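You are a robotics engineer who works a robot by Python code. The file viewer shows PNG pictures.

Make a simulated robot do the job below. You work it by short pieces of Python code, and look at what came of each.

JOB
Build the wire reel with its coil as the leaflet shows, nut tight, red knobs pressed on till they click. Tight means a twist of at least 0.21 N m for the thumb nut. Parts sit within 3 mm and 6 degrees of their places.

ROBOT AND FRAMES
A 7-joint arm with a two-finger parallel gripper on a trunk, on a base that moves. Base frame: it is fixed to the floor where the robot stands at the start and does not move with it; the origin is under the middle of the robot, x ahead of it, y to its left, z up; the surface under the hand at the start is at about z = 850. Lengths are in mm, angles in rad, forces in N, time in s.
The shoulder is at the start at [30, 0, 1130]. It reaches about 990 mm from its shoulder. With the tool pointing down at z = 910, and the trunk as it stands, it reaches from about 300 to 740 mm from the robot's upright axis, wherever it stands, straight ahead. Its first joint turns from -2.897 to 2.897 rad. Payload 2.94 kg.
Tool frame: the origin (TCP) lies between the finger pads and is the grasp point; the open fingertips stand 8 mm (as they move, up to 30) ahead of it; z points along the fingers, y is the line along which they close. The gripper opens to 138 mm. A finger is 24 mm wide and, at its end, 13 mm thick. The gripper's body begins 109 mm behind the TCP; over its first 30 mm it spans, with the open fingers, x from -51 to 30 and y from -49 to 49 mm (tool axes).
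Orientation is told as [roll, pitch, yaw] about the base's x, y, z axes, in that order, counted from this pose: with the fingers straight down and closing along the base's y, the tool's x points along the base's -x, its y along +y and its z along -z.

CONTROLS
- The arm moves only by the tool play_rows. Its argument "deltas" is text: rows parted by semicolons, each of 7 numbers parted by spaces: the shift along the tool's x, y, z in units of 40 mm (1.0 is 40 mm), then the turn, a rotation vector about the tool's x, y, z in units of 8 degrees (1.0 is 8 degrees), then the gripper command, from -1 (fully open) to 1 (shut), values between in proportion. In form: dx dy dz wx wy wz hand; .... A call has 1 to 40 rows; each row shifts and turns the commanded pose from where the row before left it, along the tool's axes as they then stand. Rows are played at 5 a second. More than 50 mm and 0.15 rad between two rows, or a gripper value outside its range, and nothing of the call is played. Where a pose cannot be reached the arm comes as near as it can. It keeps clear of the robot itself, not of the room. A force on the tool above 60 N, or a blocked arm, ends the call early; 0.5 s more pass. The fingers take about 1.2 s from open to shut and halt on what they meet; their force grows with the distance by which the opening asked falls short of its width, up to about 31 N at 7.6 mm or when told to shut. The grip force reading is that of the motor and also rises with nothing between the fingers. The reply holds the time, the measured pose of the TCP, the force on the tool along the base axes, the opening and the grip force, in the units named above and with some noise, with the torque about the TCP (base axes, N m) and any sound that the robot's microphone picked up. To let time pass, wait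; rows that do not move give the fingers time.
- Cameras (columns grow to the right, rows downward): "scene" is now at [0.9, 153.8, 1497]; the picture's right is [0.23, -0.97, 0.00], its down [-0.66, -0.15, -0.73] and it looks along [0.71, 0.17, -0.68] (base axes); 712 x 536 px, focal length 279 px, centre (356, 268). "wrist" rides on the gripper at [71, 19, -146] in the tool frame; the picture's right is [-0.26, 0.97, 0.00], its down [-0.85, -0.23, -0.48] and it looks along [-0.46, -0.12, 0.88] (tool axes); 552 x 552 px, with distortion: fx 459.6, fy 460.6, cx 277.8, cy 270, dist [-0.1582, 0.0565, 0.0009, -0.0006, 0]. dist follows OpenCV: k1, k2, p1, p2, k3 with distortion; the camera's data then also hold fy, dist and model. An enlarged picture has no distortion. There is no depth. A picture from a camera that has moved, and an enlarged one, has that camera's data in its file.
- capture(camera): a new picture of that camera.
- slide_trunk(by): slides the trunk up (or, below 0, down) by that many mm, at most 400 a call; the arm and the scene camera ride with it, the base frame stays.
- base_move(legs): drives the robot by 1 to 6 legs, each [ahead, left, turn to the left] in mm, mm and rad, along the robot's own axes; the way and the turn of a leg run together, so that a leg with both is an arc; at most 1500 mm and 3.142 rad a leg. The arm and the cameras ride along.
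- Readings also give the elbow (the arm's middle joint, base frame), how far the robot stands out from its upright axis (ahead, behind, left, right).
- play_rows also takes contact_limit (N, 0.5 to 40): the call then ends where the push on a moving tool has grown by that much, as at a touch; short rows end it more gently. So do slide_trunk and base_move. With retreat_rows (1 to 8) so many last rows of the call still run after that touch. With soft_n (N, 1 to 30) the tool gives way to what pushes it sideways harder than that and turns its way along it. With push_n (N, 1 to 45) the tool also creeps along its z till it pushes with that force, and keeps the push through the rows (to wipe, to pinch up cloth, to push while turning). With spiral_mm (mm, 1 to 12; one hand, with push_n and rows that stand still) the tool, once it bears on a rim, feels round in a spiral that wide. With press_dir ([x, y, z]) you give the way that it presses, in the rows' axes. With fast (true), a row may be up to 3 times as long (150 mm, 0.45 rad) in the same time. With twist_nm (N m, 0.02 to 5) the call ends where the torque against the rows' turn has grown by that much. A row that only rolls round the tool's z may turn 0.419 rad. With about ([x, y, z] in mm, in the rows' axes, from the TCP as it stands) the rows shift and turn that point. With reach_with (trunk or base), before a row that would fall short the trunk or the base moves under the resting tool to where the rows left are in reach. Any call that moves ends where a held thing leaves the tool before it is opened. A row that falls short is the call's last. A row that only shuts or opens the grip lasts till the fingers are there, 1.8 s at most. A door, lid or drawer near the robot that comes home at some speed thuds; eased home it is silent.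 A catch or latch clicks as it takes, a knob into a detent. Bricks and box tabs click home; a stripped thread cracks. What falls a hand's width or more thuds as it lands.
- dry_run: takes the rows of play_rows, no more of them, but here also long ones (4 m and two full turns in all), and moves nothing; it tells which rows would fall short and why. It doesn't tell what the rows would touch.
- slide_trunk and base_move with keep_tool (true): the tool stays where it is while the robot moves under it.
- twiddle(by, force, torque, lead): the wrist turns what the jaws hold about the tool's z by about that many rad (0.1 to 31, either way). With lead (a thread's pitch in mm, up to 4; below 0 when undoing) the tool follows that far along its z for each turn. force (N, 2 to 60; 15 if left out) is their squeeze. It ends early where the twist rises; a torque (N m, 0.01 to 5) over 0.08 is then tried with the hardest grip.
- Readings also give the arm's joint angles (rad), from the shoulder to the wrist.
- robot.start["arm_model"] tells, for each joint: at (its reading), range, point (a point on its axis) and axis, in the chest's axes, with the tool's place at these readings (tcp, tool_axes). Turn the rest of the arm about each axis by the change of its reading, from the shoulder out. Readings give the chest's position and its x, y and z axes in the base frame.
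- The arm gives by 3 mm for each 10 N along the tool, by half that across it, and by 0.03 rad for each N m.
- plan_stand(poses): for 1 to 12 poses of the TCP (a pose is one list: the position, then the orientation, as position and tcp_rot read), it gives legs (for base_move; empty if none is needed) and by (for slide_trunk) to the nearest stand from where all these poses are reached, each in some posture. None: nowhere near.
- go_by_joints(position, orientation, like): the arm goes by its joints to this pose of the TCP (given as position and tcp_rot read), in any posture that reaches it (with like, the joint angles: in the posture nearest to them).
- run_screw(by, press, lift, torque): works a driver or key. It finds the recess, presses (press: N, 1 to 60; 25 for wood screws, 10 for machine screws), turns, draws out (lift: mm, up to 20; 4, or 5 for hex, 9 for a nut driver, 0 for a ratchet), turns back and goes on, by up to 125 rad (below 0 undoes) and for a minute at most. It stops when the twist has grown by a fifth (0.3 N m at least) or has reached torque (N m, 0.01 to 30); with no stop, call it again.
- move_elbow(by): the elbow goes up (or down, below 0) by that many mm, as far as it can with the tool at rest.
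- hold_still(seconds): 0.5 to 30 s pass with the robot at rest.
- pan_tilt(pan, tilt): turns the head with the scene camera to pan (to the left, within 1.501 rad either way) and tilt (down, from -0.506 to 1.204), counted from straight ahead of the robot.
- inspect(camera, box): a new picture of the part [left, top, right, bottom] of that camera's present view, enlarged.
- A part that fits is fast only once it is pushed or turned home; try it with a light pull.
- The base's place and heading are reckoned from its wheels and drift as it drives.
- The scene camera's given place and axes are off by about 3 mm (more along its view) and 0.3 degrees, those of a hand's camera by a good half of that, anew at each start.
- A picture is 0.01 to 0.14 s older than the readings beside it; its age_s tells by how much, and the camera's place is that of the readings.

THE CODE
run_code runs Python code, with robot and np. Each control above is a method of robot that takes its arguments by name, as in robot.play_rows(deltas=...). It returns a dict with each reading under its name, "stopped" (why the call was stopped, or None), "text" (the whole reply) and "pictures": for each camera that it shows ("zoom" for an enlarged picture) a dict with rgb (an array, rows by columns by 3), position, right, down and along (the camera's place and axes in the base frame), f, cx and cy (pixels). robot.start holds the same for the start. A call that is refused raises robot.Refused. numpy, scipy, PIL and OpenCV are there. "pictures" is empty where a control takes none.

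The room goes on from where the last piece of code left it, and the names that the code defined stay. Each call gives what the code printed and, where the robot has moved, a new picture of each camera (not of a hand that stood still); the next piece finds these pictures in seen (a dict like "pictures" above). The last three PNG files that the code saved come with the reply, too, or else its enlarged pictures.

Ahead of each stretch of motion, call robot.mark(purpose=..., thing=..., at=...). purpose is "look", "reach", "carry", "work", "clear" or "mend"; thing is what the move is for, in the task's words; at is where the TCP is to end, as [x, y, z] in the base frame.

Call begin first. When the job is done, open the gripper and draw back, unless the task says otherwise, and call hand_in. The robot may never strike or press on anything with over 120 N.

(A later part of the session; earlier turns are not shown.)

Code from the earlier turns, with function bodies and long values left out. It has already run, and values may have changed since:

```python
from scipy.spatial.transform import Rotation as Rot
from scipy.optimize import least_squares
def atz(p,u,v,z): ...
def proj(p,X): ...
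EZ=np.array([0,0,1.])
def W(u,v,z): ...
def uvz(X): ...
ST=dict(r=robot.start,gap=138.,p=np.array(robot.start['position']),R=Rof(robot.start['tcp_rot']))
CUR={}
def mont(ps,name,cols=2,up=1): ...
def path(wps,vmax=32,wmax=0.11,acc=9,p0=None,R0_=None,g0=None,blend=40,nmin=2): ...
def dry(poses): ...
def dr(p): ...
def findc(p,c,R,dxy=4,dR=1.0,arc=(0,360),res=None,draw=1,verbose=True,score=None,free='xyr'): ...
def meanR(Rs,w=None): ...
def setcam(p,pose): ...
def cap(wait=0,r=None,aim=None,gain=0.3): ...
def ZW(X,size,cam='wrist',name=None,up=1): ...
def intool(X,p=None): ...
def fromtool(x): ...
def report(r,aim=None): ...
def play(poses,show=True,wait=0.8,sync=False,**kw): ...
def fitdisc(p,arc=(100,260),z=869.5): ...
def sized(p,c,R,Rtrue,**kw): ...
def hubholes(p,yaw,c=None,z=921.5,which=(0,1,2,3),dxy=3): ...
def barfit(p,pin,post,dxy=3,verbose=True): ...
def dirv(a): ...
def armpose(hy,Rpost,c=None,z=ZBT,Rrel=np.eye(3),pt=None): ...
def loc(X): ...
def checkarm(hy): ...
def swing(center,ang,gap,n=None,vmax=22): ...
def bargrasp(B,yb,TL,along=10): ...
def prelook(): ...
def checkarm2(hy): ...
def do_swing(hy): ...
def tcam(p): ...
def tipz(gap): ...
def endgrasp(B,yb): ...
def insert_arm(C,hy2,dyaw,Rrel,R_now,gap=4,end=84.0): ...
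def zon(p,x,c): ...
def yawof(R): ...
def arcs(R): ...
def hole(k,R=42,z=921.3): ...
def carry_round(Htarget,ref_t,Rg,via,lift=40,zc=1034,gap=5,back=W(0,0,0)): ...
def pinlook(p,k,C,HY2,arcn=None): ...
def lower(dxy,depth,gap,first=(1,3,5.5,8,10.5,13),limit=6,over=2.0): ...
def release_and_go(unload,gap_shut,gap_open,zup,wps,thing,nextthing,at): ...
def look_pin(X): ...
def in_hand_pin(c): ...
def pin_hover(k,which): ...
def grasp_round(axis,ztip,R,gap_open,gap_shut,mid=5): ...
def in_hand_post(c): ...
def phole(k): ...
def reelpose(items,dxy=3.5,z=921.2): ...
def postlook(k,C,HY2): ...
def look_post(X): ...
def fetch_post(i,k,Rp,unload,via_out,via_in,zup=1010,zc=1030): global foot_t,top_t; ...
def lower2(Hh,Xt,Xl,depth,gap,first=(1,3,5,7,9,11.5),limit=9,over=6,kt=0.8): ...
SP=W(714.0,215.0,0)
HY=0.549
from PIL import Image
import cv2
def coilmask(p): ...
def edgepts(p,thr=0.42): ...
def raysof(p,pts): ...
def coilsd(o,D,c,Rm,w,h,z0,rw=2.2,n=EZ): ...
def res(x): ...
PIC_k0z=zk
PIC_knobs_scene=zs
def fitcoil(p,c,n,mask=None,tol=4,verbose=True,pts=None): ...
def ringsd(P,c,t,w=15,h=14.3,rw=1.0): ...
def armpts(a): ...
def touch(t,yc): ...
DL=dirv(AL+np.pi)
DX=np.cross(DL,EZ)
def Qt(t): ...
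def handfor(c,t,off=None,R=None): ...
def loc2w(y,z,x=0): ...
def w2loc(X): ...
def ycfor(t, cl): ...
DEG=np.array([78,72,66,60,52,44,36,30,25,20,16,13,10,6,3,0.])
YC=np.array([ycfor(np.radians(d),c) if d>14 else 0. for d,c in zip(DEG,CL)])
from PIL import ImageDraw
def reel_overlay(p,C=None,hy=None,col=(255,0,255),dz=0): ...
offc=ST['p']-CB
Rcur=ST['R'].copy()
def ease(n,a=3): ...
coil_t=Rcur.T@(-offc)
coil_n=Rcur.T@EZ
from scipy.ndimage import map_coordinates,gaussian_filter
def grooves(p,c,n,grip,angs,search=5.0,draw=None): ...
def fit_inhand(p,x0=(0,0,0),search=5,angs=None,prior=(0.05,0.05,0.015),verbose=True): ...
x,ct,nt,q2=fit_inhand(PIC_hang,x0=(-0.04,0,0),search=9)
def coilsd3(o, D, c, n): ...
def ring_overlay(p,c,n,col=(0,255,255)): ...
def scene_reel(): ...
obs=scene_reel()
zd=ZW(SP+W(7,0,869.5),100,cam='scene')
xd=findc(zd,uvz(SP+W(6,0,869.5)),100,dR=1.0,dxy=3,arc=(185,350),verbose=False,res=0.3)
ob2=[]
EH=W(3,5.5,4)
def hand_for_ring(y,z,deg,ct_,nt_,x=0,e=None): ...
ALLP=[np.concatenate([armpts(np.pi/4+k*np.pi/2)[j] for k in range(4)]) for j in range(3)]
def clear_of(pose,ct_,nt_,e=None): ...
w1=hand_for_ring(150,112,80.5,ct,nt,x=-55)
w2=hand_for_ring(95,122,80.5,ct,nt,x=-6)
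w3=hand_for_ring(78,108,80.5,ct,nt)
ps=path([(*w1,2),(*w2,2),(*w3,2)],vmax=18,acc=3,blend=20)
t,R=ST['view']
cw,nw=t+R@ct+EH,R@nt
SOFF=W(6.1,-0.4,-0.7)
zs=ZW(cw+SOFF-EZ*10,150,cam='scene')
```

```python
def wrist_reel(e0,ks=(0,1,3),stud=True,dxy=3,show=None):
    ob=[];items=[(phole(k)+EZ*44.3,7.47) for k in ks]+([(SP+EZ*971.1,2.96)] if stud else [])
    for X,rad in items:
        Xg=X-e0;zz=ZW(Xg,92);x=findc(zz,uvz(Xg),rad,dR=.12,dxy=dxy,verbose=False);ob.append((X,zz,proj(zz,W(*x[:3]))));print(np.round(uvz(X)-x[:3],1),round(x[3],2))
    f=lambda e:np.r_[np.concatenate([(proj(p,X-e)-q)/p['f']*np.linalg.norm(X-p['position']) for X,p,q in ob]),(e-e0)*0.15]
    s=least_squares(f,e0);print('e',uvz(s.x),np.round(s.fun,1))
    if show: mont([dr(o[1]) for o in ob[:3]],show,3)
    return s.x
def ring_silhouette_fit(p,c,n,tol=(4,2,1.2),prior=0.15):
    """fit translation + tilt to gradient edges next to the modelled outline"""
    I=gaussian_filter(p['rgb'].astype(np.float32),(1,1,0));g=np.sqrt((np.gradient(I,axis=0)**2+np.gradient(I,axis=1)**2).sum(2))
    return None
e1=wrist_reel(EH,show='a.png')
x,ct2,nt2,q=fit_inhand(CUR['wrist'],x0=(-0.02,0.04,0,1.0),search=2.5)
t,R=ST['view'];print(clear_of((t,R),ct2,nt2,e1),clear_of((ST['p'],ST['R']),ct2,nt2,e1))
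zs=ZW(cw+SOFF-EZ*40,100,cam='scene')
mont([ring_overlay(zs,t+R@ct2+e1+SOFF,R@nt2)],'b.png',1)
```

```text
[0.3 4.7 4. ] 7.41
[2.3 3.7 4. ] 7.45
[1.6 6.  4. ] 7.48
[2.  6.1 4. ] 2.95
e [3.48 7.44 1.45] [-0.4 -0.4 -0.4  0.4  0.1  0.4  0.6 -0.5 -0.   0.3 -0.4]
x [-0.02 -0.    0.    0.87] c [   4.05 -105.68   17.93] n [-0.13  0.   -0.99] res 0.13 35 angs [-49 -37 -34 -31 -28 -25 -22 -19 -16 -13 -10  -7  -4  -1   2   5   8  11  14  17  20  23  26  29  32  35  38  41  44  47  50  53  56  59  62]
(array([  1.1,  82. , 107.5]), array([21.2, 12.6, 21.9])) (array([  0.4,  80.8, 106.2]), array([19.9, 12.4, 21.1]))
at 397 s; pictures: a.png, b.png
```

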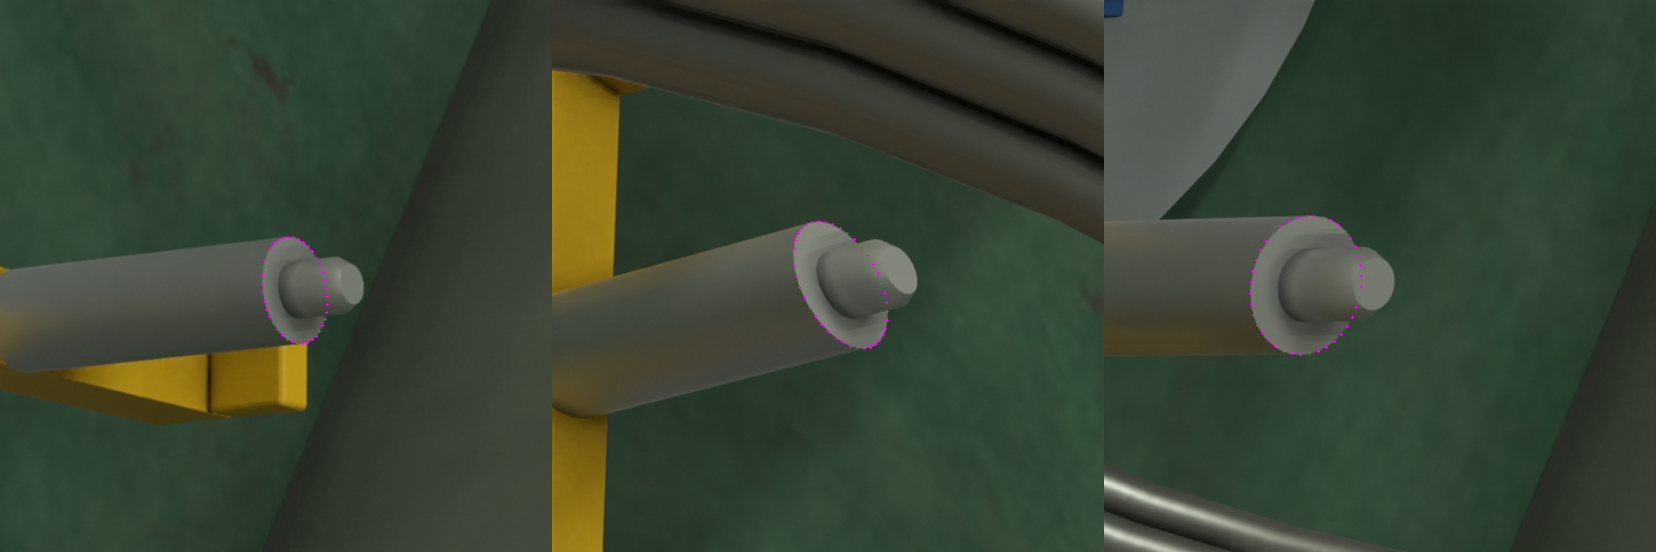

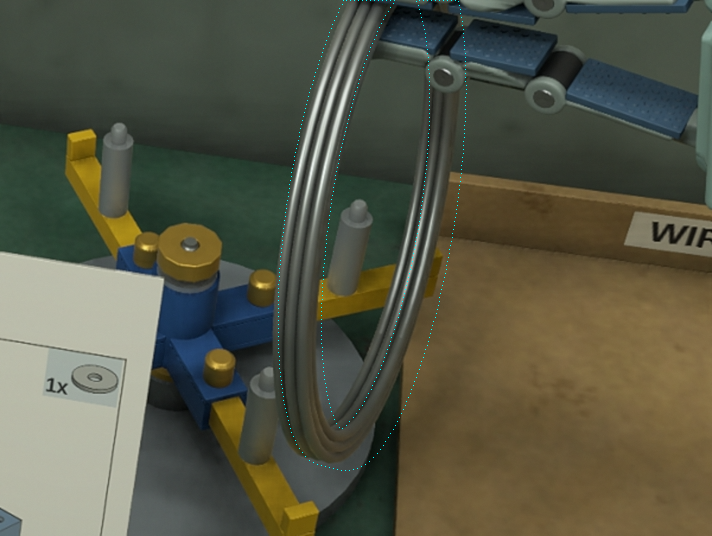

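```python
EH=W(3.2,6.3,3.0)
t80=np.radians(80);y80=ycfor(t80,8);z80=touch(t80,y80);print(y80,z80)
ps=[]
for y,dz in [(76,16),(73,12),(y80+1,8),(y80,5),(y80,2.5),(y80,0.5),(y80,-1.5),(y80,-3.5)]:
    ps.append((*hand_for_ring(y,z80+dz,80,ct,nt),2));print(*clear_of(ps[-1],ct,nt))
r=play(ps,contact_limit=3)
t,R=ST['view'];print(clear_of((t,R),ct,nt))
cw,nw=t+R@ct+EH,R@nt
zs=ZW(cw+SOFF-EZ*40,100,cam='scene')
mont([ring_overlay(zs,cw+SOFF,nw)],'a.png',1)
```

```text
69.75 89.04663151328499
[  0.  76. 105.] [14.9 12.5 14.1]
[  0.  73. 101.] [10.5 10.2 11.1]
[-0.  70.7 97. ] [6.4 8.8 8.9]
[-0.  69.8 94. ] [3.7 8.1 7.9]
[-0.  69.8 91.5] [1.8 6.8 7.9]
[-0.  69.8 89.5] [0.4 6.  7.9]
[-0.  69.8 87.5] [-0.9  5.2  7.9]
[-0.  69.8 85.5] [-1.9  4.3  7.9]
t 398.9 meas [ 691.64  141.21 1108.4 ] err [-1.04 -0.38  0.71] [-0.0039, -0.0026, -0.0028] F [-0.48  0.12 -9.3 ] T [-0.06  0.01  0.02] gap 15.2 gf 31.4 q7 0.089 stop None []
(array([ 0.5, 70.7, 86.3]), array([-1.3,  3.7,  9. ]))
at 399 s; pictures: scene, wrist, a.png
```

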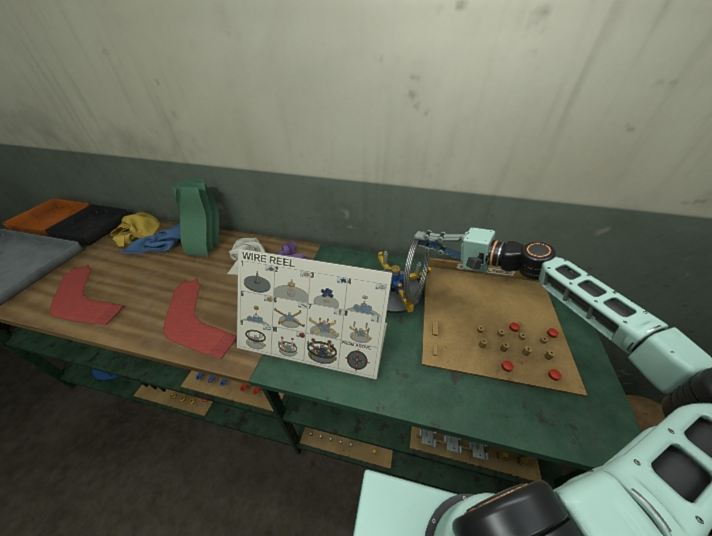

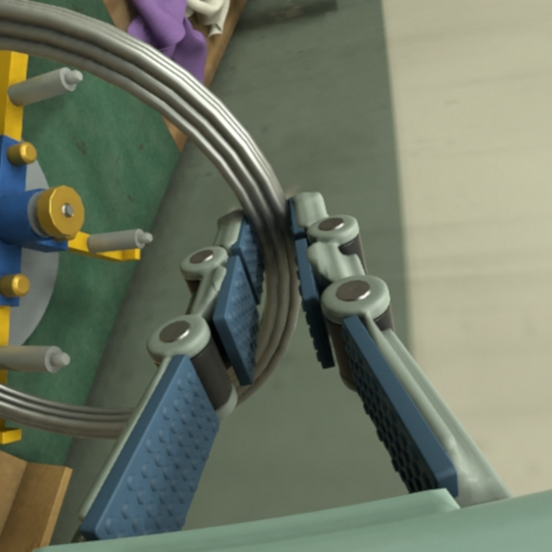

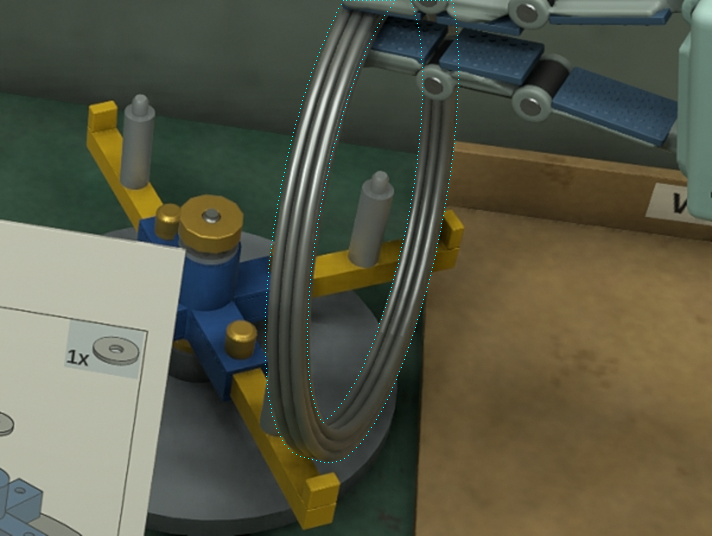

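```python
p0=ST['p'].copy();R_=ST['R']
r=play([(p0-EZ*dz+DL*0.5,R_,2) for dz in (1.2,2.4,3.6,4.8,6.0)],contact_limit=3)
print(r['text'][:200])
t,R=ST['view'];print(clear_of((t,R),ct,nt))
cw,nw=t+R@ct+EH,R@nt
zs=ZW(cw+SOFF-EZ*40,100,cam='scene')
mont([ring_overlay(zs,cw+SOFF,nw)],'a.png',1)
```

```text
t 400.3 meas [ 691.99  140.03 1102.22] err [-0.57 -1.08  0.54] [-0.0015, 0.0027, -0.0026] F [-0.85 -1.33 -6.3 ] T [-0.17  0.04  0.03] gap 15.2 gf 31.0 q7 0.082 stop None []
clock: 400.3
position: [637.1, 305.2, 1101.2]
tcp_rot: [1.355, -0.055, -0.112]
contact_force: [-0.5, -1.5, -6.3]
torque: [-0.18, 0.0, 0.03]
finger_gap: 15.2
grasp_force: 31.0
joint angles: [1.035, 1.6
(array([ 0.5, 71.7, 80.1]), array([-4.1,  1.1,  9.9]))
at 400 s; pictures: scene, wrist, a.png
```

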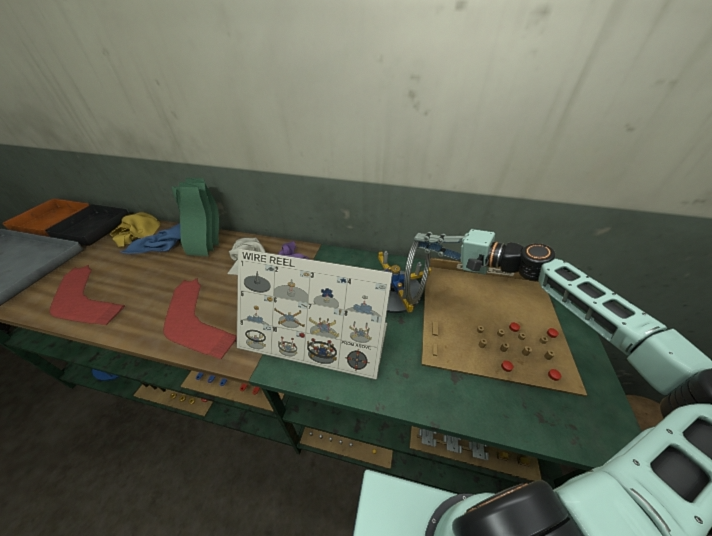

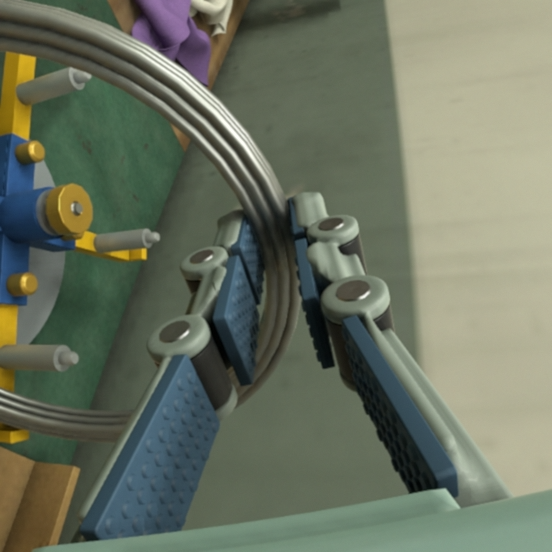

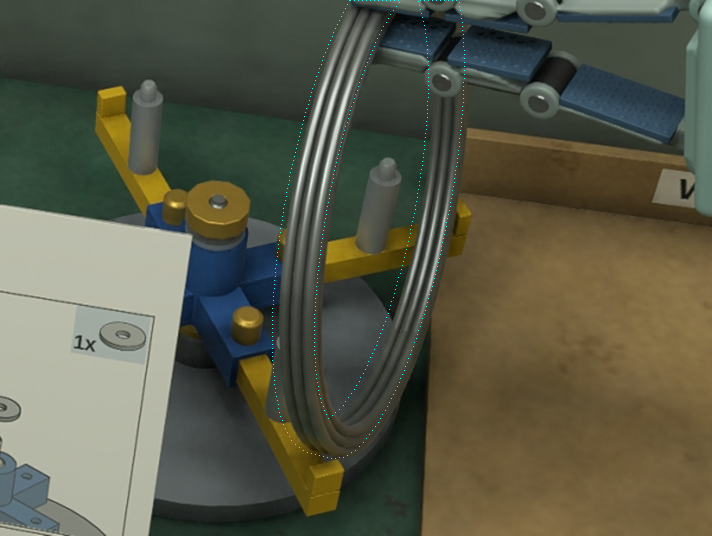

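```python
def inhand(delta,psi=-0.024):
    gp=coil_t+np.array([0,105.3,0]);xt=np.cross([0,1.,0],coil_n)
    Q=Rot.from_rotvec(psi*coil_n+delta*xt).as_matrix();return gp+Q@(coil_t-gp)+[0,0.9,0],Q@coil_n
print(inhand(0.04),ct,nt)
DG=np.array([78.3,72,66,60,52,44,36,30.]);CLr=np.array([13,11,9,8,7.5,7,6.5,6.])
YG=np.array([ycfor(np.radians(d),c) or np.nan for d,c in zip(DG,CLr)]);print(YG)
YG=np.interp(DG,DEG[::-1],YC[::-1])+np.array([7.5,4.5,2.5,1.5,1.3,1.2,1.2,1.2])
ZG=np.array([touch(np.radians(d),y) for d,y in zip(DG,YG)])-np.interp(DG,[30,80],[1.5,2.4])
ps=[]
for s in ease(18,3):
    d=78.3+(30-78.3)*s;y=np.interp(d,DG[::-1],YG[::-1]);z=np.interp(d,DG[::-1],ZG[::-1])
    c_,n_=inhand(np.interp(d,[30,70,78.3],[0.03,0.025,0.01]));e=EH*np.sin(np.radians(d))/np.sin(np.radians(78))
    ps.append((*hand_for_ring(y,z,d,c_,n_,e=e),2));print(round(d,1),*clear_of(ps[-1],c_,n_,e),np.round(uvz(ps[-1][0]),1))
print(uvz(ST['p']),Rot.from_matrix(ST['R'].T@ps[0][1]).as_rotvec());dry(ps)
```

```text
(array([   4.6 , -105.56,   22.32]), array([-0.13, -0.04, -0.99])) [   4.27 -105.44   22.79] [-0.13 -0.04 -0.99]
[71.5  62.5  53.   44.75 35.75 27.   19.5  14.5 ]
77.3 [-0.  71.8 81.9] [-1.2 -0.1 13.4] [ 693.3  144.5 1103.4]
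75.3 [ 0.  68.3 81.7] [-1.4  1.  12.5] [ 695.1  151.5 1103.1]
72.3 [-0.  63.2 81.5] [-1.3  2.6 11.2] [ 697.6  162.2 1102.4]
69.2 [ 0.  58.4 80.5] [-1.4  3.6 10.2] [ 700.1  172.4 1100.6]
66.2 [ 0.  53.6 79.6] [-1.2  4.8  9.2] [ 702.6  182.6 1098.5]
63.2 [-0.  49.5 77.8] [-1.3  5.4  8.8] [ 704.9  192.  1095.3]
60.2 [-0.  45.5 76. ] [-1.3  6.1  8.3] [ 707.2  201.3 1091.8]
57.2 [-0.  41.9 73.7] [-1.5  6.5  8.1] [ 709.4  210.1 1087.5]
54.2 [ 0.  38.3 71.3] [-1.3  7.   7.8] [ 711.5  218.8 1082.9]
51.1 [ 0.  34.8 68.9] [-1.2  7.5  7.5] [ 713.6  227.3 1078. ]
48.1 [ 0.  31.5 66.1] [-1.2  8.   7.2] [ 715.7  235.6 1072.4]
45.1 [ 0.  28.2 63.3] [-1.2  8.6  6.9] [ 717.7  243.6 1066.6]
42.1 [ 0.  25.1 60.3] [-1.4  9.   6.8] [ 719.6  251.3 1060.3]
39.1 [-0.  22.3 57. ] [-1.4  9.5  6.6] [ 721.4  258.5 1053.6]
36.0 [-0.  19.5 53.8] [-1.3 10.   6.3] [ 723.2  265.6 1046.6]
33.0 [-0.  16.8 50.3] [-1.3 10.6  6.2] [ 724.9  272.3 1039.2]
31.0 [ 0.  15.1 47.9] [-1.3 11.   5.9] [ 726.   276.7 1034.1]
30.0 [-0.  14.2 46.7] [-1.3 11.2  5.8] [ 726.5  278.9 1031.5]
[ 692.56  141.11 1101.69] [ 0.01 -0.   -0.01]
18 every row is in reach
at 400 s; pictures: scene, wrist
```

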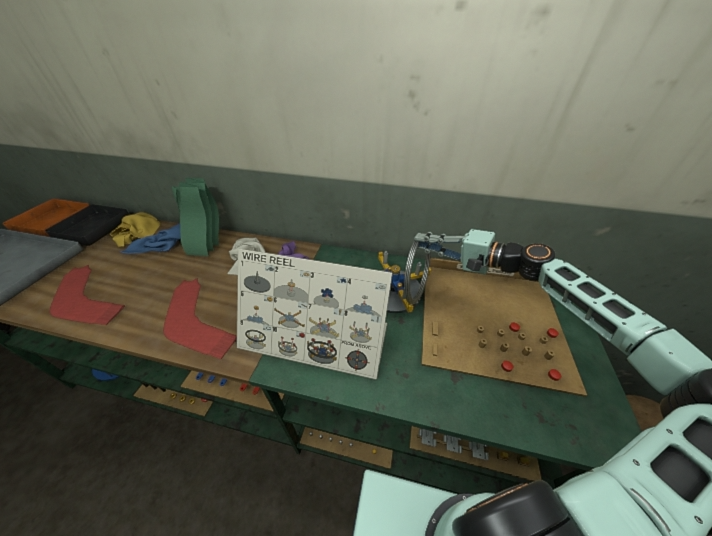

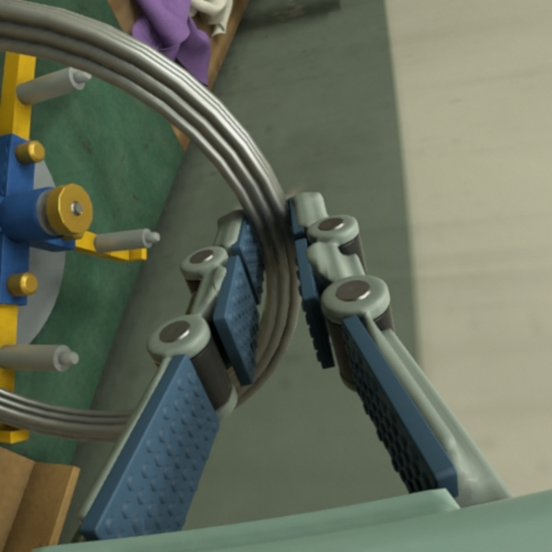

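```python
robot.mark(purpose='carry',thing='wire coil',at=handfor(loc2w(0,7.2),0,offc,Rcur)[0].tolist())
r=play(ps,contact_limit=7)
t,R=ST['view'];e30=EH*0.51;c_,n_=inhand(0.03);print(clear_of((t,R),c_,n_,e30))
cw,nw=t+R@c_+e30,R@n_
zs=ZW(cw+SOFF,110,cam='scene')
mont([ring_overlay(zs,cw+SOFF,nw)],'a.png',1)
```

```text
t 408.1 meas [ 726.56  278.93 1032.51] err [0.03 0.08 0.99] [0.0003, -0.0034, -0.0027] F [-1.09 -0.65 -3.1 ] T [-0.    0.07 -0.04] gap 15.2 gf 31.1 q7 0.738 stop None []
(array([-0. , 14.1, 47.6]), array([-1. , 11.2,  5.6]))
at 408 s; pictures: scene, wrist, a.png
```

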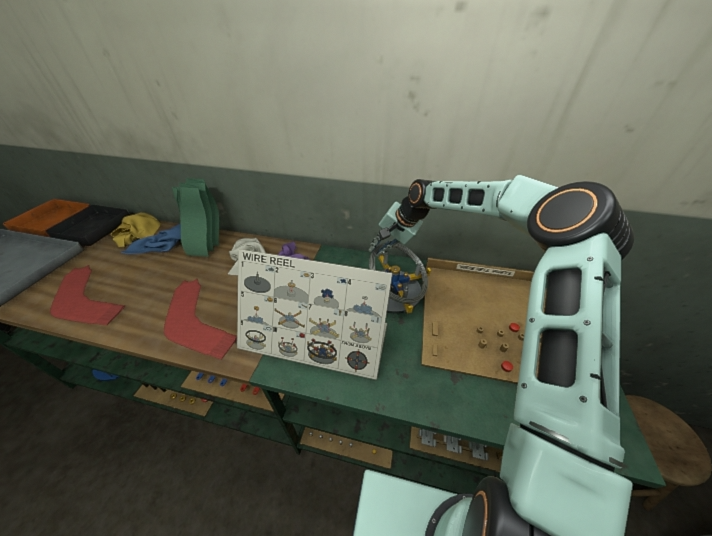

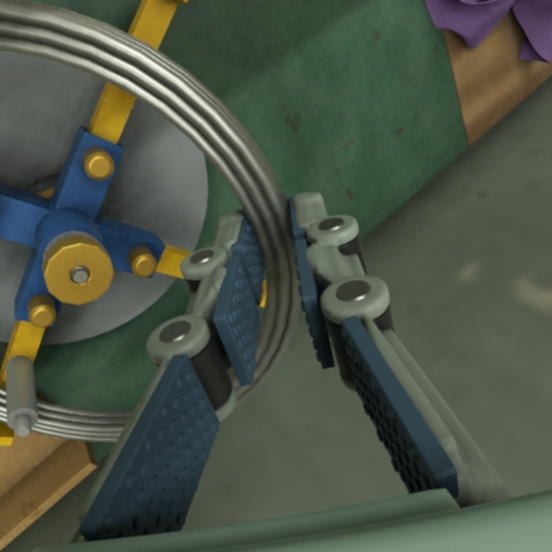

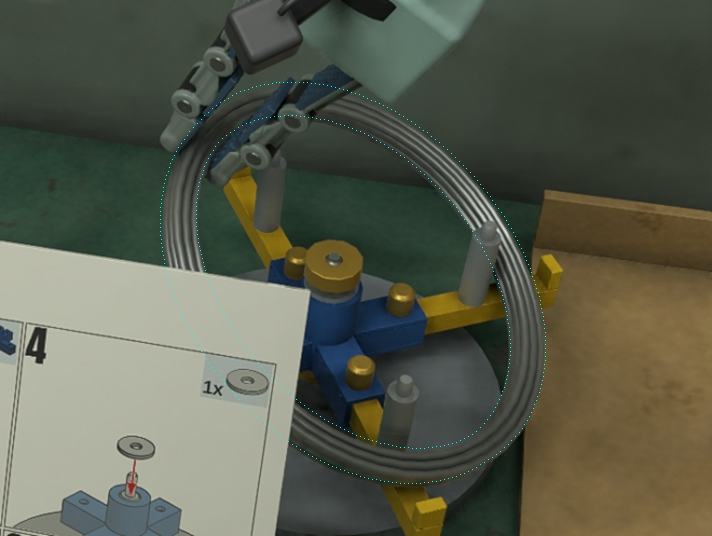

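```python
def wrist_reel2(e0,items,dxy=3,show=None,hy0=None,prior=0.15):
    hy0=HY if hy0 is None else hy0;ob=[]
    P=lambda k,R,z,hy:SP*[1,1,0]+dirv(hy+k*np.pi/2)*R+EZ*z
    for k,kind in items:
        R,z,rad={'stud':(0,971.1,2.96),'pin':(42,934.8,4.55),'sh':(85.9,961.3,7.47),'top':(85.9,970.3,2.8)}[kind]
        Xg=P(k,R,z,hy0)-e0;zz=ZW(Xg,92);x=findc(zz,uvz(Xg),rad,dR=.15,dxy=dxy,verbose=False);ob.append((k,R,z,zz,proj(zz,W(*x[:3]))));print(k,kind,np.round(uvz(P(k,R,z,hy0))-x[:3],1),round(x[3],2))
    f=lambda x:np.r_[np.concatenate([(proj(p,P(k,R,z,x[3])-x[:3])-q)/p['f']*np.linalg.norm(P(k,R,z,hy0)-p['position']) for k,R,z,p,q in ob]),(x[:3]-e0)*prior]
    s=least_squares(f,np.r_[e0,hy0],x_scale=[1,1,1,.01]);print('e',uvz(s.x[:3]),'hy %.4f'%s.x[3],np.round(s.fun,1))
    if show: mont([dr(o[3]) for o in ob[:6]],show,3)
    return s.x[:3],s.x[3]
e1,hy1=wrist_reel2(e30,[(0,'stud'),(0,'pin'),(1,'pin'),(3,'pin'),(3,'sh'),(3,'top')],show='a.png')
x,ct2,nt2,q=fit_inhand(CUR['wrist'],x0=(-0.024,0.01,0,0.9),search=3.5)
mont([ring_overlay(q,fromtool(ct2),ST['view'][1]@nt2)],'b.png',1,up=2)
```

```text
0 stud [-1.1  2.4  1.5] 2.99
0 pin [-1.5  3.6  1.5] 4.82
1 pin [-1.1  2.   1.5] 4.34
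3 pin [-1.2  3.4  1.5] 4.77
3 sh [-1.1  4.5  1.5] 7.52
3 top [-1.1  4.7  1.5] 2.77
e [ 0.01  2.36 -1.17] hy 0.5372 [-0.3  0.5  0.7 -0.3  0.   0.2 -0.4 -0.1 -0.1 -0.2  0.2 -0.2 -0.2 -0.2 -0.4]
x [-0.02  0.02 -0.    0.52] c [   4.15 -106.01   20.22] n [-0.13 -0.02 -0.99] res 0.1 39 angs [-121 -118  -49  -43  -40  -37  -34  -31  -28  -25  -22  -19  -16  -13  -10   -7   -4   -1    2    5    8   11   14   17   20   23   26   29   32
   35   38   41   44   47   50   53   56   59   62]
at 408 s; pictures: a.png, b.png
```

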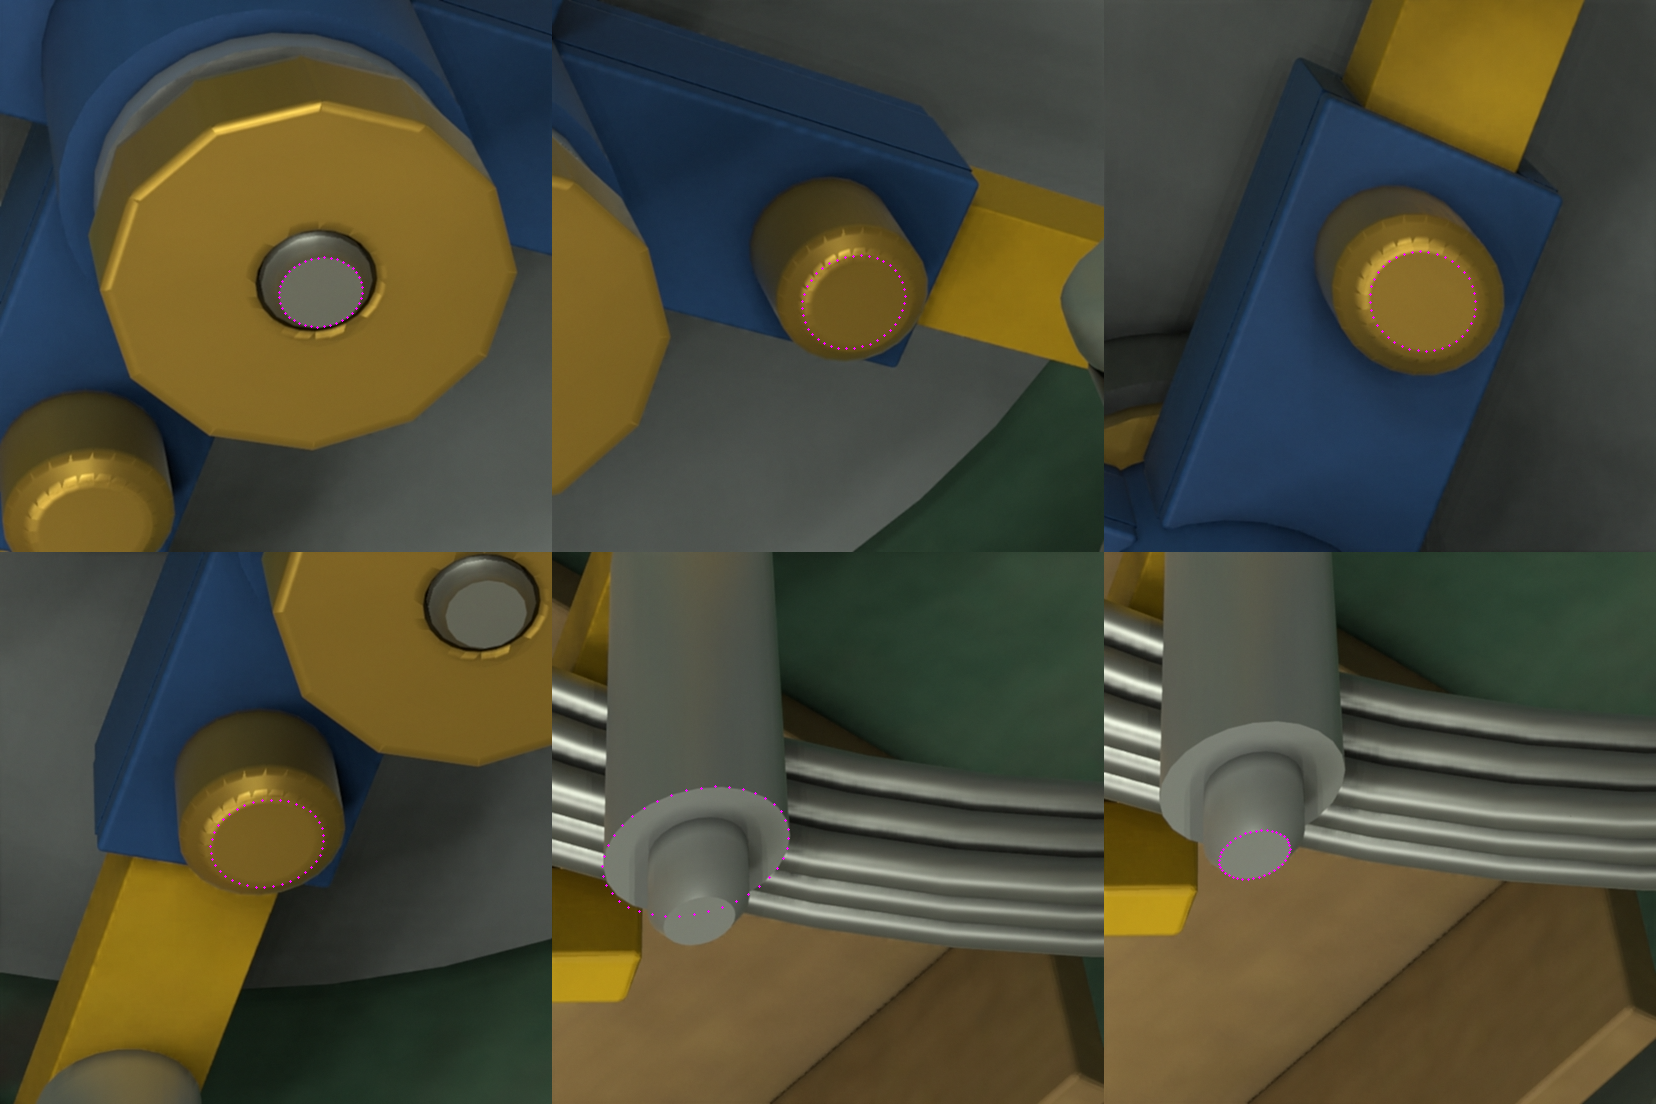

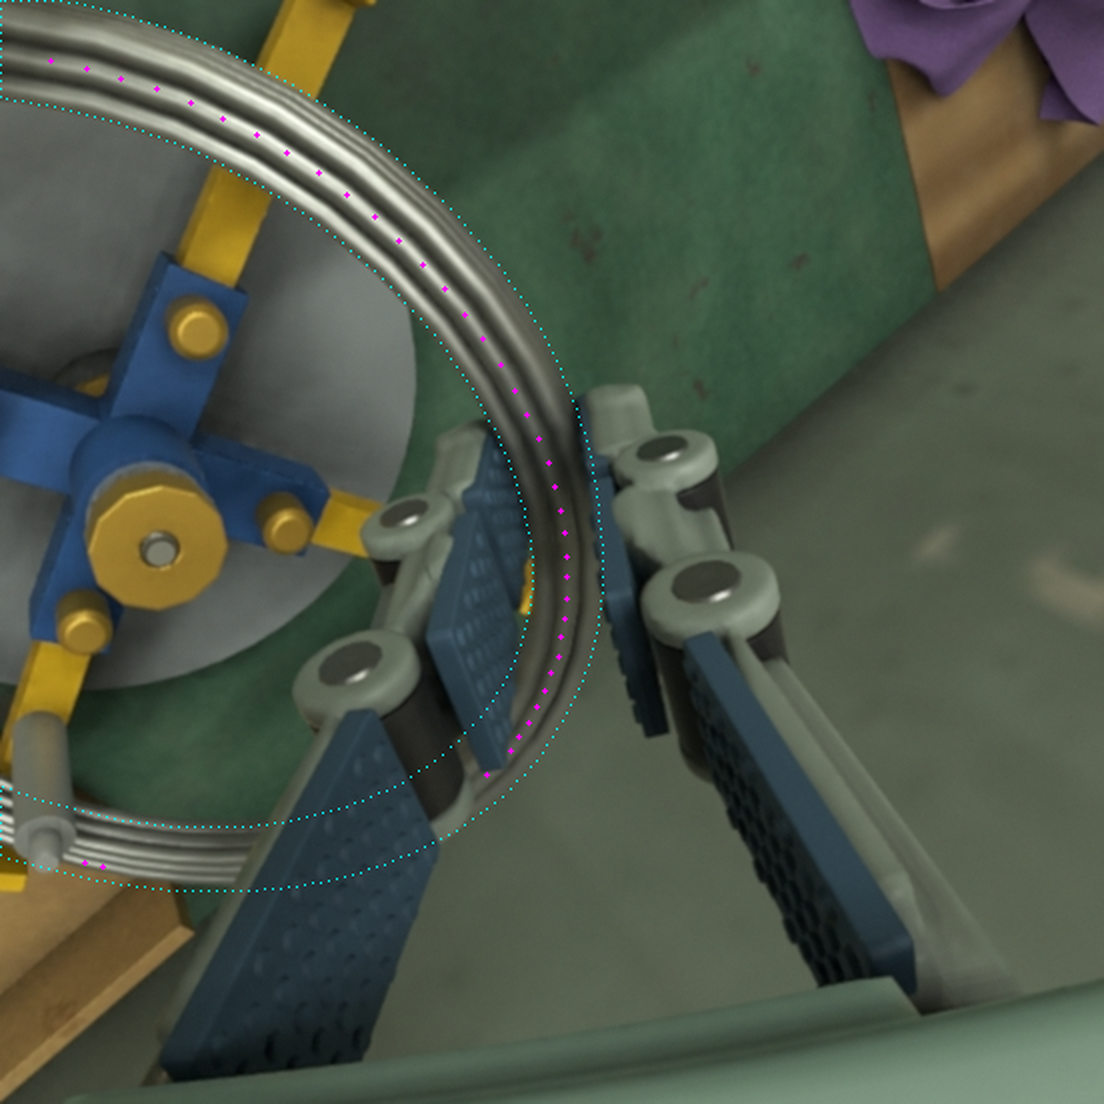

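```python
t,R=ST['view'];e30=W(-0.5,2.4,0);print(clear_of((t,R),ct2,nt2,e30),'cmd',clear_of((ST['p'],ST['R']),ct2,nt2,e30))
DG=np.array([30,25,20,16,13,10,6,3,0.]);YG=np.array([14.3,9.2,4.6,1.3,0,0,0,0,0])
ZG=np.array([touch(np.radians(d),y) for d,y in zip(DG,YG)])-1.5
def laypose(d,e0=W(0,0.3,0),dx=0,dy=0):
    y=np.interp(d,DG[::-1],YG[::-1]);z=np.interp(d,DG[::-1],ZG[::-1]);c_,n_=inhand(np.interp(d,[0,30],[0.0,0.015]),psi=-0.0215);c_=c_-[0,0.35,0]
    e=e0+(e30-e0)*d/30;ps_=(*hand_for_ring(y+dy,z,d,c_,n_,x=dx,e=e),2);print(round(d,1),*clear_of(ps_,c_,n_,e),np.round(uvz(ps_[0]),1));return ps_
ps=[laypose(d) for d in (29,27,24.5,22,19.5,17,14.5,12,9.5,7,5.5,5)]
print(uvz(ST['p']),Rot.from_matrix(ST['R'].T@ps[0][1]).as_rotvec());assert 'every' in dry(ps)
r=play(ps,contact_limit=4)
t,R=ST['view'];c_,n_=inhand(0.005,-0.0215);cw,nw=t+R@c_,R@n_
zs=ZW(cw+SOFF,110,cam='scene')
mont([ring_overlay(zs,cw+SOFF,nw)],'a.png',1)
```

```text
(array([ 1.7, 16.2, 46.9]), array([-0.8,  8.5,  6.5])) cmd (array([ 1.7, 16.4, 46. ]), array([-1.1,  8.3,  6.6]))
29 [ 0.  13.3 45.5] [-1.4 11.5  5.6] [ 729.2  281.8 1030.4]
27 [-0.  11.2 43.1] [-1.2 12.2  5. ] [ 730.1  286.2 1025. ]
24.5 [-0.   8.7 40.1] [-1.4 13.2  4.3] [ 731.3  291.5 1018.2]
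22 [-0.   6.4 36.9] [-1.3 14.   3.8] [ 732.4  296.3 1011. ]
19.5 [-0.   4.2 33.6] [-1.4 15.   2.8] [ 733.5  301.  1003.7]
17 [-0.   2.1 30.3] [-1.3 15.9  1.9] [734.4 305.3 996.2]
14.5 [-0.   0.7 26.9] [-1.3 16.4  2.1] [735.2 308.9 988.5]
12 [ 0.   0.  23.3] [-1.3 16.5  2.4] [735.7 311.5 980.6]
9.5 [ 0.   0.  19.6] [-1.4 16.3  3.1] [736.1 313.2 972.5]
7 [ 0.   0.  15.9] [-1.5 16.1  3.5] [736.4 314.8 964.4]
5.5 [ 0.   0.  13.7] [-1.5 16.1  3.8] [736.5 315.7 959.5]
5 [ 0.  0. 13.] [-1.5 16.   3.9] [736.6 315.9 957.8]
[ 726.53  278.85 1031.52] [0. 0. 0.]
12 every row is in reach
t 412.0 meas [736.94 315.8  958.75] err [ 0.37 -0.14  0.92] [0.0034, -0.0014, -0.0028] F [ 0.75  0.53 -2.5 ] T [-0.11  0.01  0.04] gap 14.8 gf 31.2 q7 0.843 stop None []
at 412 s; pictures: scene, wrist, a.png
```

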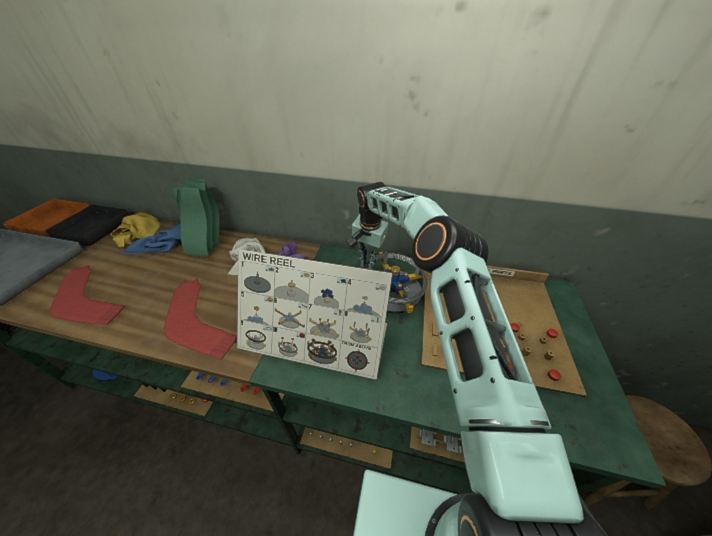

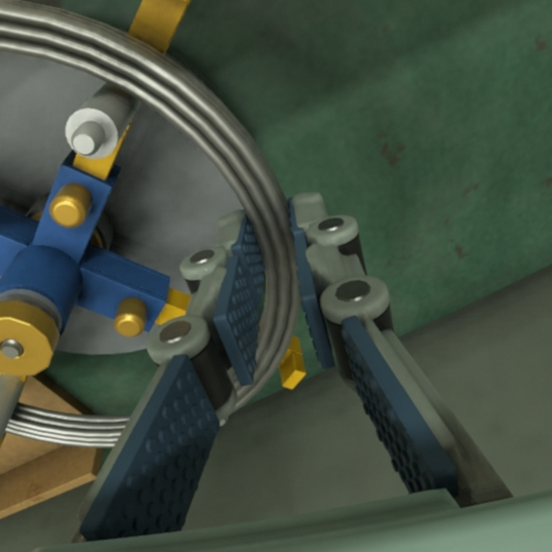

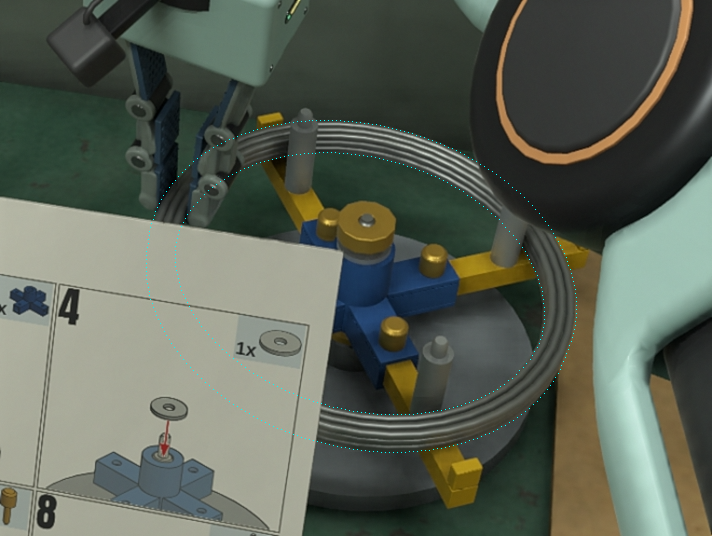

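```python
e1,hy1=wrist_reel2(W(0,0.5,0),[(0,'stud'),(0,'pin'),(1,'pin'),(1,'sh'),(1,'top')],hy0=0.54,prior=0.3)
x,ct2,nt2,q=fit_inhand(CUR['wrist'],x0=(-0.01,0.0,0,0.5),search=3.5,prior=(0.05,0.01,0.01))
t,R=ST['view'];print(clear_of((t,R),ct2,nt2,e1))
def ring_edges_fit(p,c,n,fixz=False,tols=(3,1.5,0.8),verbose=True):
    # outline points: strongest colour/brightness step near the modelled silhouette
    I=gaussian_filter(p['rgb'].astype(np.float32),(0.8,0.8,0));chr_=np.stack([(I[...,0]-I[...,1]),(I[...,1]-I[...,2])],-1)/(I.mean(-1,keepdims=True)+10)
    m=np.linalg.norm(chr_-np.array([-0.01,0.06]),axis=-1);b=(m<0.13).astype(np.uint8)
    cs,_=cv2.findContours(b,cv2.RETR_LIST,cv2.CHAIN_APPROX_NONE);pts=np.concatenate([k[:,0,:] for k in cs if len(k)>40]).astype(float)[::2]
    H,Wd=m.shape;pts=pts[(pts[:,0]>2)&(pts[:,1]>2)&(pts[:,0]<Wd-3)&(pts[:,1]<H-3)]
    o,D=raysof(p,pts);x=np.r_[c,0,0]
    N=lambda x:Rot.from_rotvec([x[3],x[4],0]).as_matrix()@n
    for tol in tols:
        ok=np.abs(coilsd3(o,D,x[:3],N(x)))<tol
        s=least_squares(lambda x:np.r_[coilsd3(o,D[ok],x[:3],N(x)),(x[2]-c[2])*(3 if fixz else .3),x[3:]*(600 if fixz else 100)],x,loss='cauchy',f_scale=.4,x_scale=[1,1,1,.01,.01]);x=s.x
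    if verbose: print('ring',np.round(uvz(x[:3]),2),np.round(uvz(N(x)),3),ok.sum(),np.round(np.median(np.abs(s.fun)),2))
    q=ring_overlay(p,x[:3],N(x));im=Image.fromarray(q['rgb']);d=ImageDraw.Draw(im)
    for a,b_ in pts[ok]: d.point((a,b_),fill=(255,0,255))
    q['rgb']=np.array(im);return x[:3],N(x),q
cr,nr,q3=ring_edges_fit(CUR['wrist'],t+R@ct2,R@nt2);print('vs reel',w2loc(cr+e1))
mont([ring_overlay(q,t+R@ct2,R@nt2),q3],'a.png',2)
```

```text
0 stud [ 0.  -0.1  0. ] 2.97
0 pin [-0.4  2.1  0. ] 4.72
1 pin [0.5 1.2 0. ] 4.31
1 sh [1.2 0.3 0. ] 7.58
1 top [1.4 0.3 0. ] 2.84
e [ 0.59  0.15 -0.71] hy 0.5459 [-1.1  0.3  1.  -1.2  0.3 -0.4 -0.2  0.6  0.   0.6  0.2 -0.1 -0.2]
x [-0.02  0.01  0.    0.31] c [   3.82 -106.24   19.33] n [-0.13 -0.01 -0.99] res 0.1 47 angs [-130 -127 -124 -121 -118 -115 -112 -109 -106 -103 -100  -49  -43  -37  -34  -31  -28  -25  -22  -19  -16  -13  -10   -7   -4   -1    2    5    8
   11   14   17   20   23   26   29   32   35   38   41   44   47   50   53   56   59   62]
(array([-1. ,  0.4, 11.9]), array([-3.5, 15. ,  2.8]))
ring [715.92 213.45 925.01] [-0.06 -0.09  0.99] 342 0.26
vs reel [-2.78  0.78  7.11]
at 412 s; pictures: a.png
```

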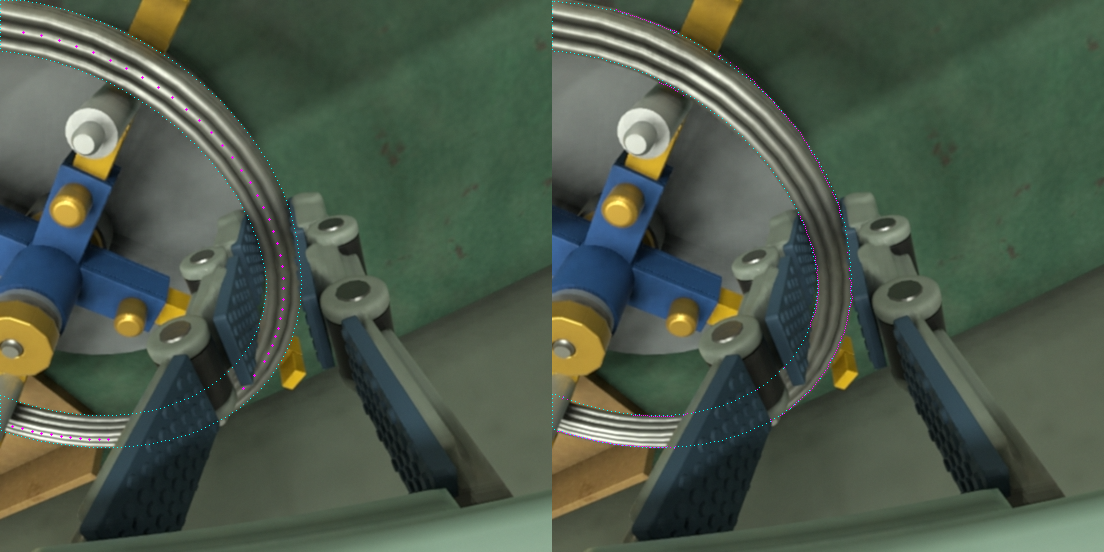

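```python
ps=[laypose(d,dx=0.6,dy=-0.4) for d in (4,2.6,1.3,0.4,0)]
ps.append((ps[-1][0]-EZ*1.3,ps[-1][1],2));assert 'every' in dry(ps)
r=play(ps,contact_limit=5)
r=robot.hold_still(seconds=0.6);print(r['mean force'],r['torque'])
x,ct2,nt2,q=fit_inhand(CUR['wrist'],x0=(-0.02,0.0,0,0.3),search=2.5,prior=(0.05,0.01,0.01))
e1,hy1=wrist_reel2(W(0,0.3,0),[(0,'pin'),(1,'pin'),(1,'sh'),(1,'top')],hy0=0.545,prior=0.3)
t,R=ST['view'];print(clear_of((t,R),ct2,nt2,e1))
mont([ZW(SP+SOFF+EZ*925,110,cam='scene')],'a.png',1)
```

```text
4 [ 0.6 -0.4 11.5] [-1.5 15.4  3.3] [736.2 317.  954.6]
2.6 [ 0.6 -0.4  9.4] [-1.5 15.4  3.4] [736.3 317.6 949.9]
1.3 [ 0.6 -0.4  7.5] [-1.5 15.4  3.6] [736.4 318.2 945.7]
0.4 [ 0.6 -0.4  6.2] [-1.5 15.5  3.7] [736.4 318.6 942.7]
0 [ 0.6 -0.4  5.6] [-1.5 15.5  3.7] [736.5 318.7 941.4]
6 every row is in reach
t 413.7 meas [736.38 318.63 942.7 ] err [-0.09 -0.1   2.64] [0.0027, -0.0035, -0.0025] F [1.   2.74 1.7 ] T [-0.09  0.03  0.11] gap 14.8 gf 30.6 q7 0.822 stop None []
[0.78, 1.67, 1.61] [-0.05, 0.02, 0.02]
x [-0.02 -0.    0.01  0.26] c [   3.52 -106.3    18.11] n [-0.14  0.   -0.99] res 0.1 47 angs [-130 -127 -124 -121 -118 -115 -112 -109 -106 -103 -100  -49  -43  -37  -34  -31  -28  -25  -22  -19  -16  -13  -10   -7   -4   -1    2    5    8
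   11   14   17   20   23   26   29   32   35   38   41   44   47   50   53   56   59   62]
0 pin [-0.5  1.3  0. ] 4.73
1 pin [0.1 0.4 0. ] 4.67
1 sh [ 0.3 -2.   0. ] 7.56
1 top [ 0.3 -2.1  0. ] 2.83
e [ 2.02 -1.78 -2.31] hy 0.5223 [ 0.  -0.4  0.5 -0.9 -0.3  0.6 -0.4  0.7  0.7 -0.5 -0.7]
(array([-1.8,  1.5,  4.4]), array([-3.4, 13.8,  2. ]))
at 414 s; pictures: scene, wrist, a.png
```

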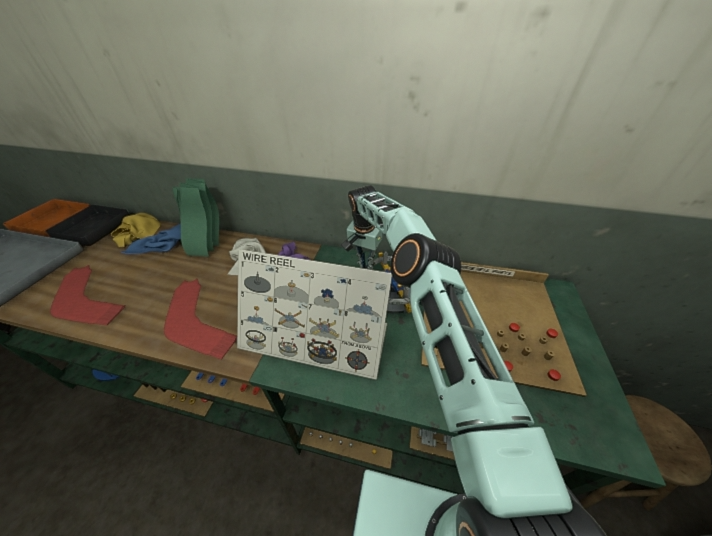

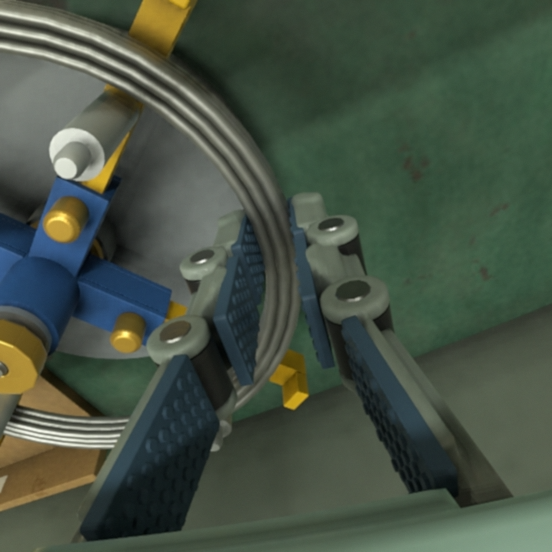

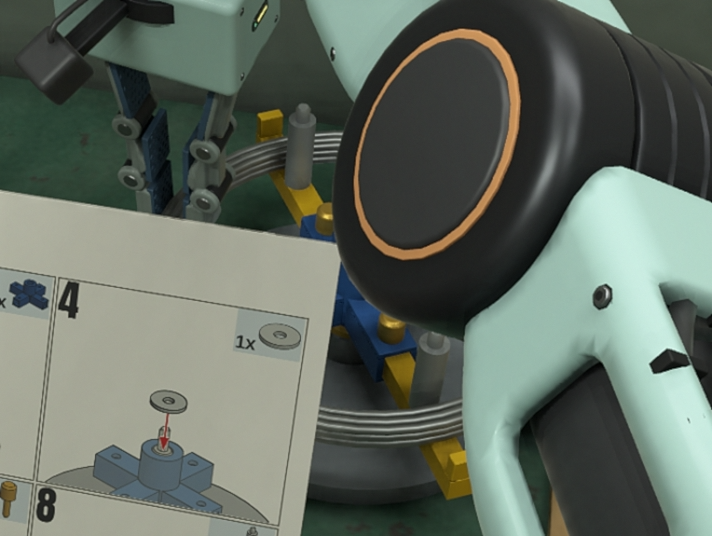

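```python
def redmask(p):
    im=gaussian_filter(p['rgb'].astype(np.float32),(0.7,0.7,0));return (im[...,0]-im[...,1])/(im[...,0]+im[...,1]+8)
def red_edges(p,thr=0.3):
    m=redmask(p);b=(m>thr).astype(np.uint8);cs,_=cv2.findContours(b,cv2.RETR_LIST,cv2.CHAIN_APPROX_NONE)
    gy,gx=np.gradient(m);out=[]
    for c in cs:
        if len(c)<40: continue
        pts=c[:,0,:].astype(float);i=pts[:,1].astype(int);j=pts[:,0].astype(int);g=np.stack([gx[i,j],gy[i,j]],1);n2=(g**2).sum(1)+1e-9
        ok=(n2>1e-4)&(j>2)&(i>2)&(j<m.shape[1]-3)&(i<m.shape[0]-3);out.append((pts+g*((thr-m[i,j])/n2)[:,None])[ok])
    return out
def cylsd(o,D,c,n,R,h):
    # c = centre of bottom face; distance of rays to the cylinder outline
    zs=np.linspace(0,h,15);t=((c-o)@n+zs[None])/(D@n)[:,None];P=o+t[...,None]*D[:,None,:]-c-zs[None,:,None]*n
    return np.linalg.norm(P,axis=2).min(1)-R
cs=red_edges(PIC_k0z);pts=max(cs,key=len)[::3];o,D=raysof(PIC_k0z,pts)
s=least_squares(lambda x:cylsd(o,D,W(x[0],x[1],865),EZ,x[2],x[3]),[641,-175,15,14],loss='cauchy',f_scale=.2);print(s.x,np.median(np.abs(s.fun)))
xt=findc(PIC_k0z,(s.x[0],s.x[1],865+s.x[3]),s.x[2],dR=.4,dxy=1,verbose=False);print(xt)
KR,KH=s.x[2],s.x[3]
for c in red_edges(PIC_knobs_scene):
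    o,D=raysof(PIC_knobs_scene,c[::3]);X0=uvz(atz(PIC_knobs_scene,*c.mean(0),872))
    s1=least_squares(lambda x:cylsd(o,D,W(x[0],x[1],865),EZ,KR,KH),X0[:2],loss='cauchy',f_scale=.3);print(len(c),s1.x,np.median(np.abs(s1.fun)))
mont([dr(PIC_k0z)],'a.png',1)
```

```text
[ 639.58 -174.84   13.99   11.69] 0.03390880818630393
[ 639.49 -174.85  876.69   13.93]
137 [ 514.88 -235.58] 2.724632163107172
207 [ 503.62 -134.06] 0.1529497364117809
187 [ 651.22 -284.01] 0.1637775118289273
180 [ 646.61 -175.15] 0.18753334882373274
at 414 s; pictures: a.png
```

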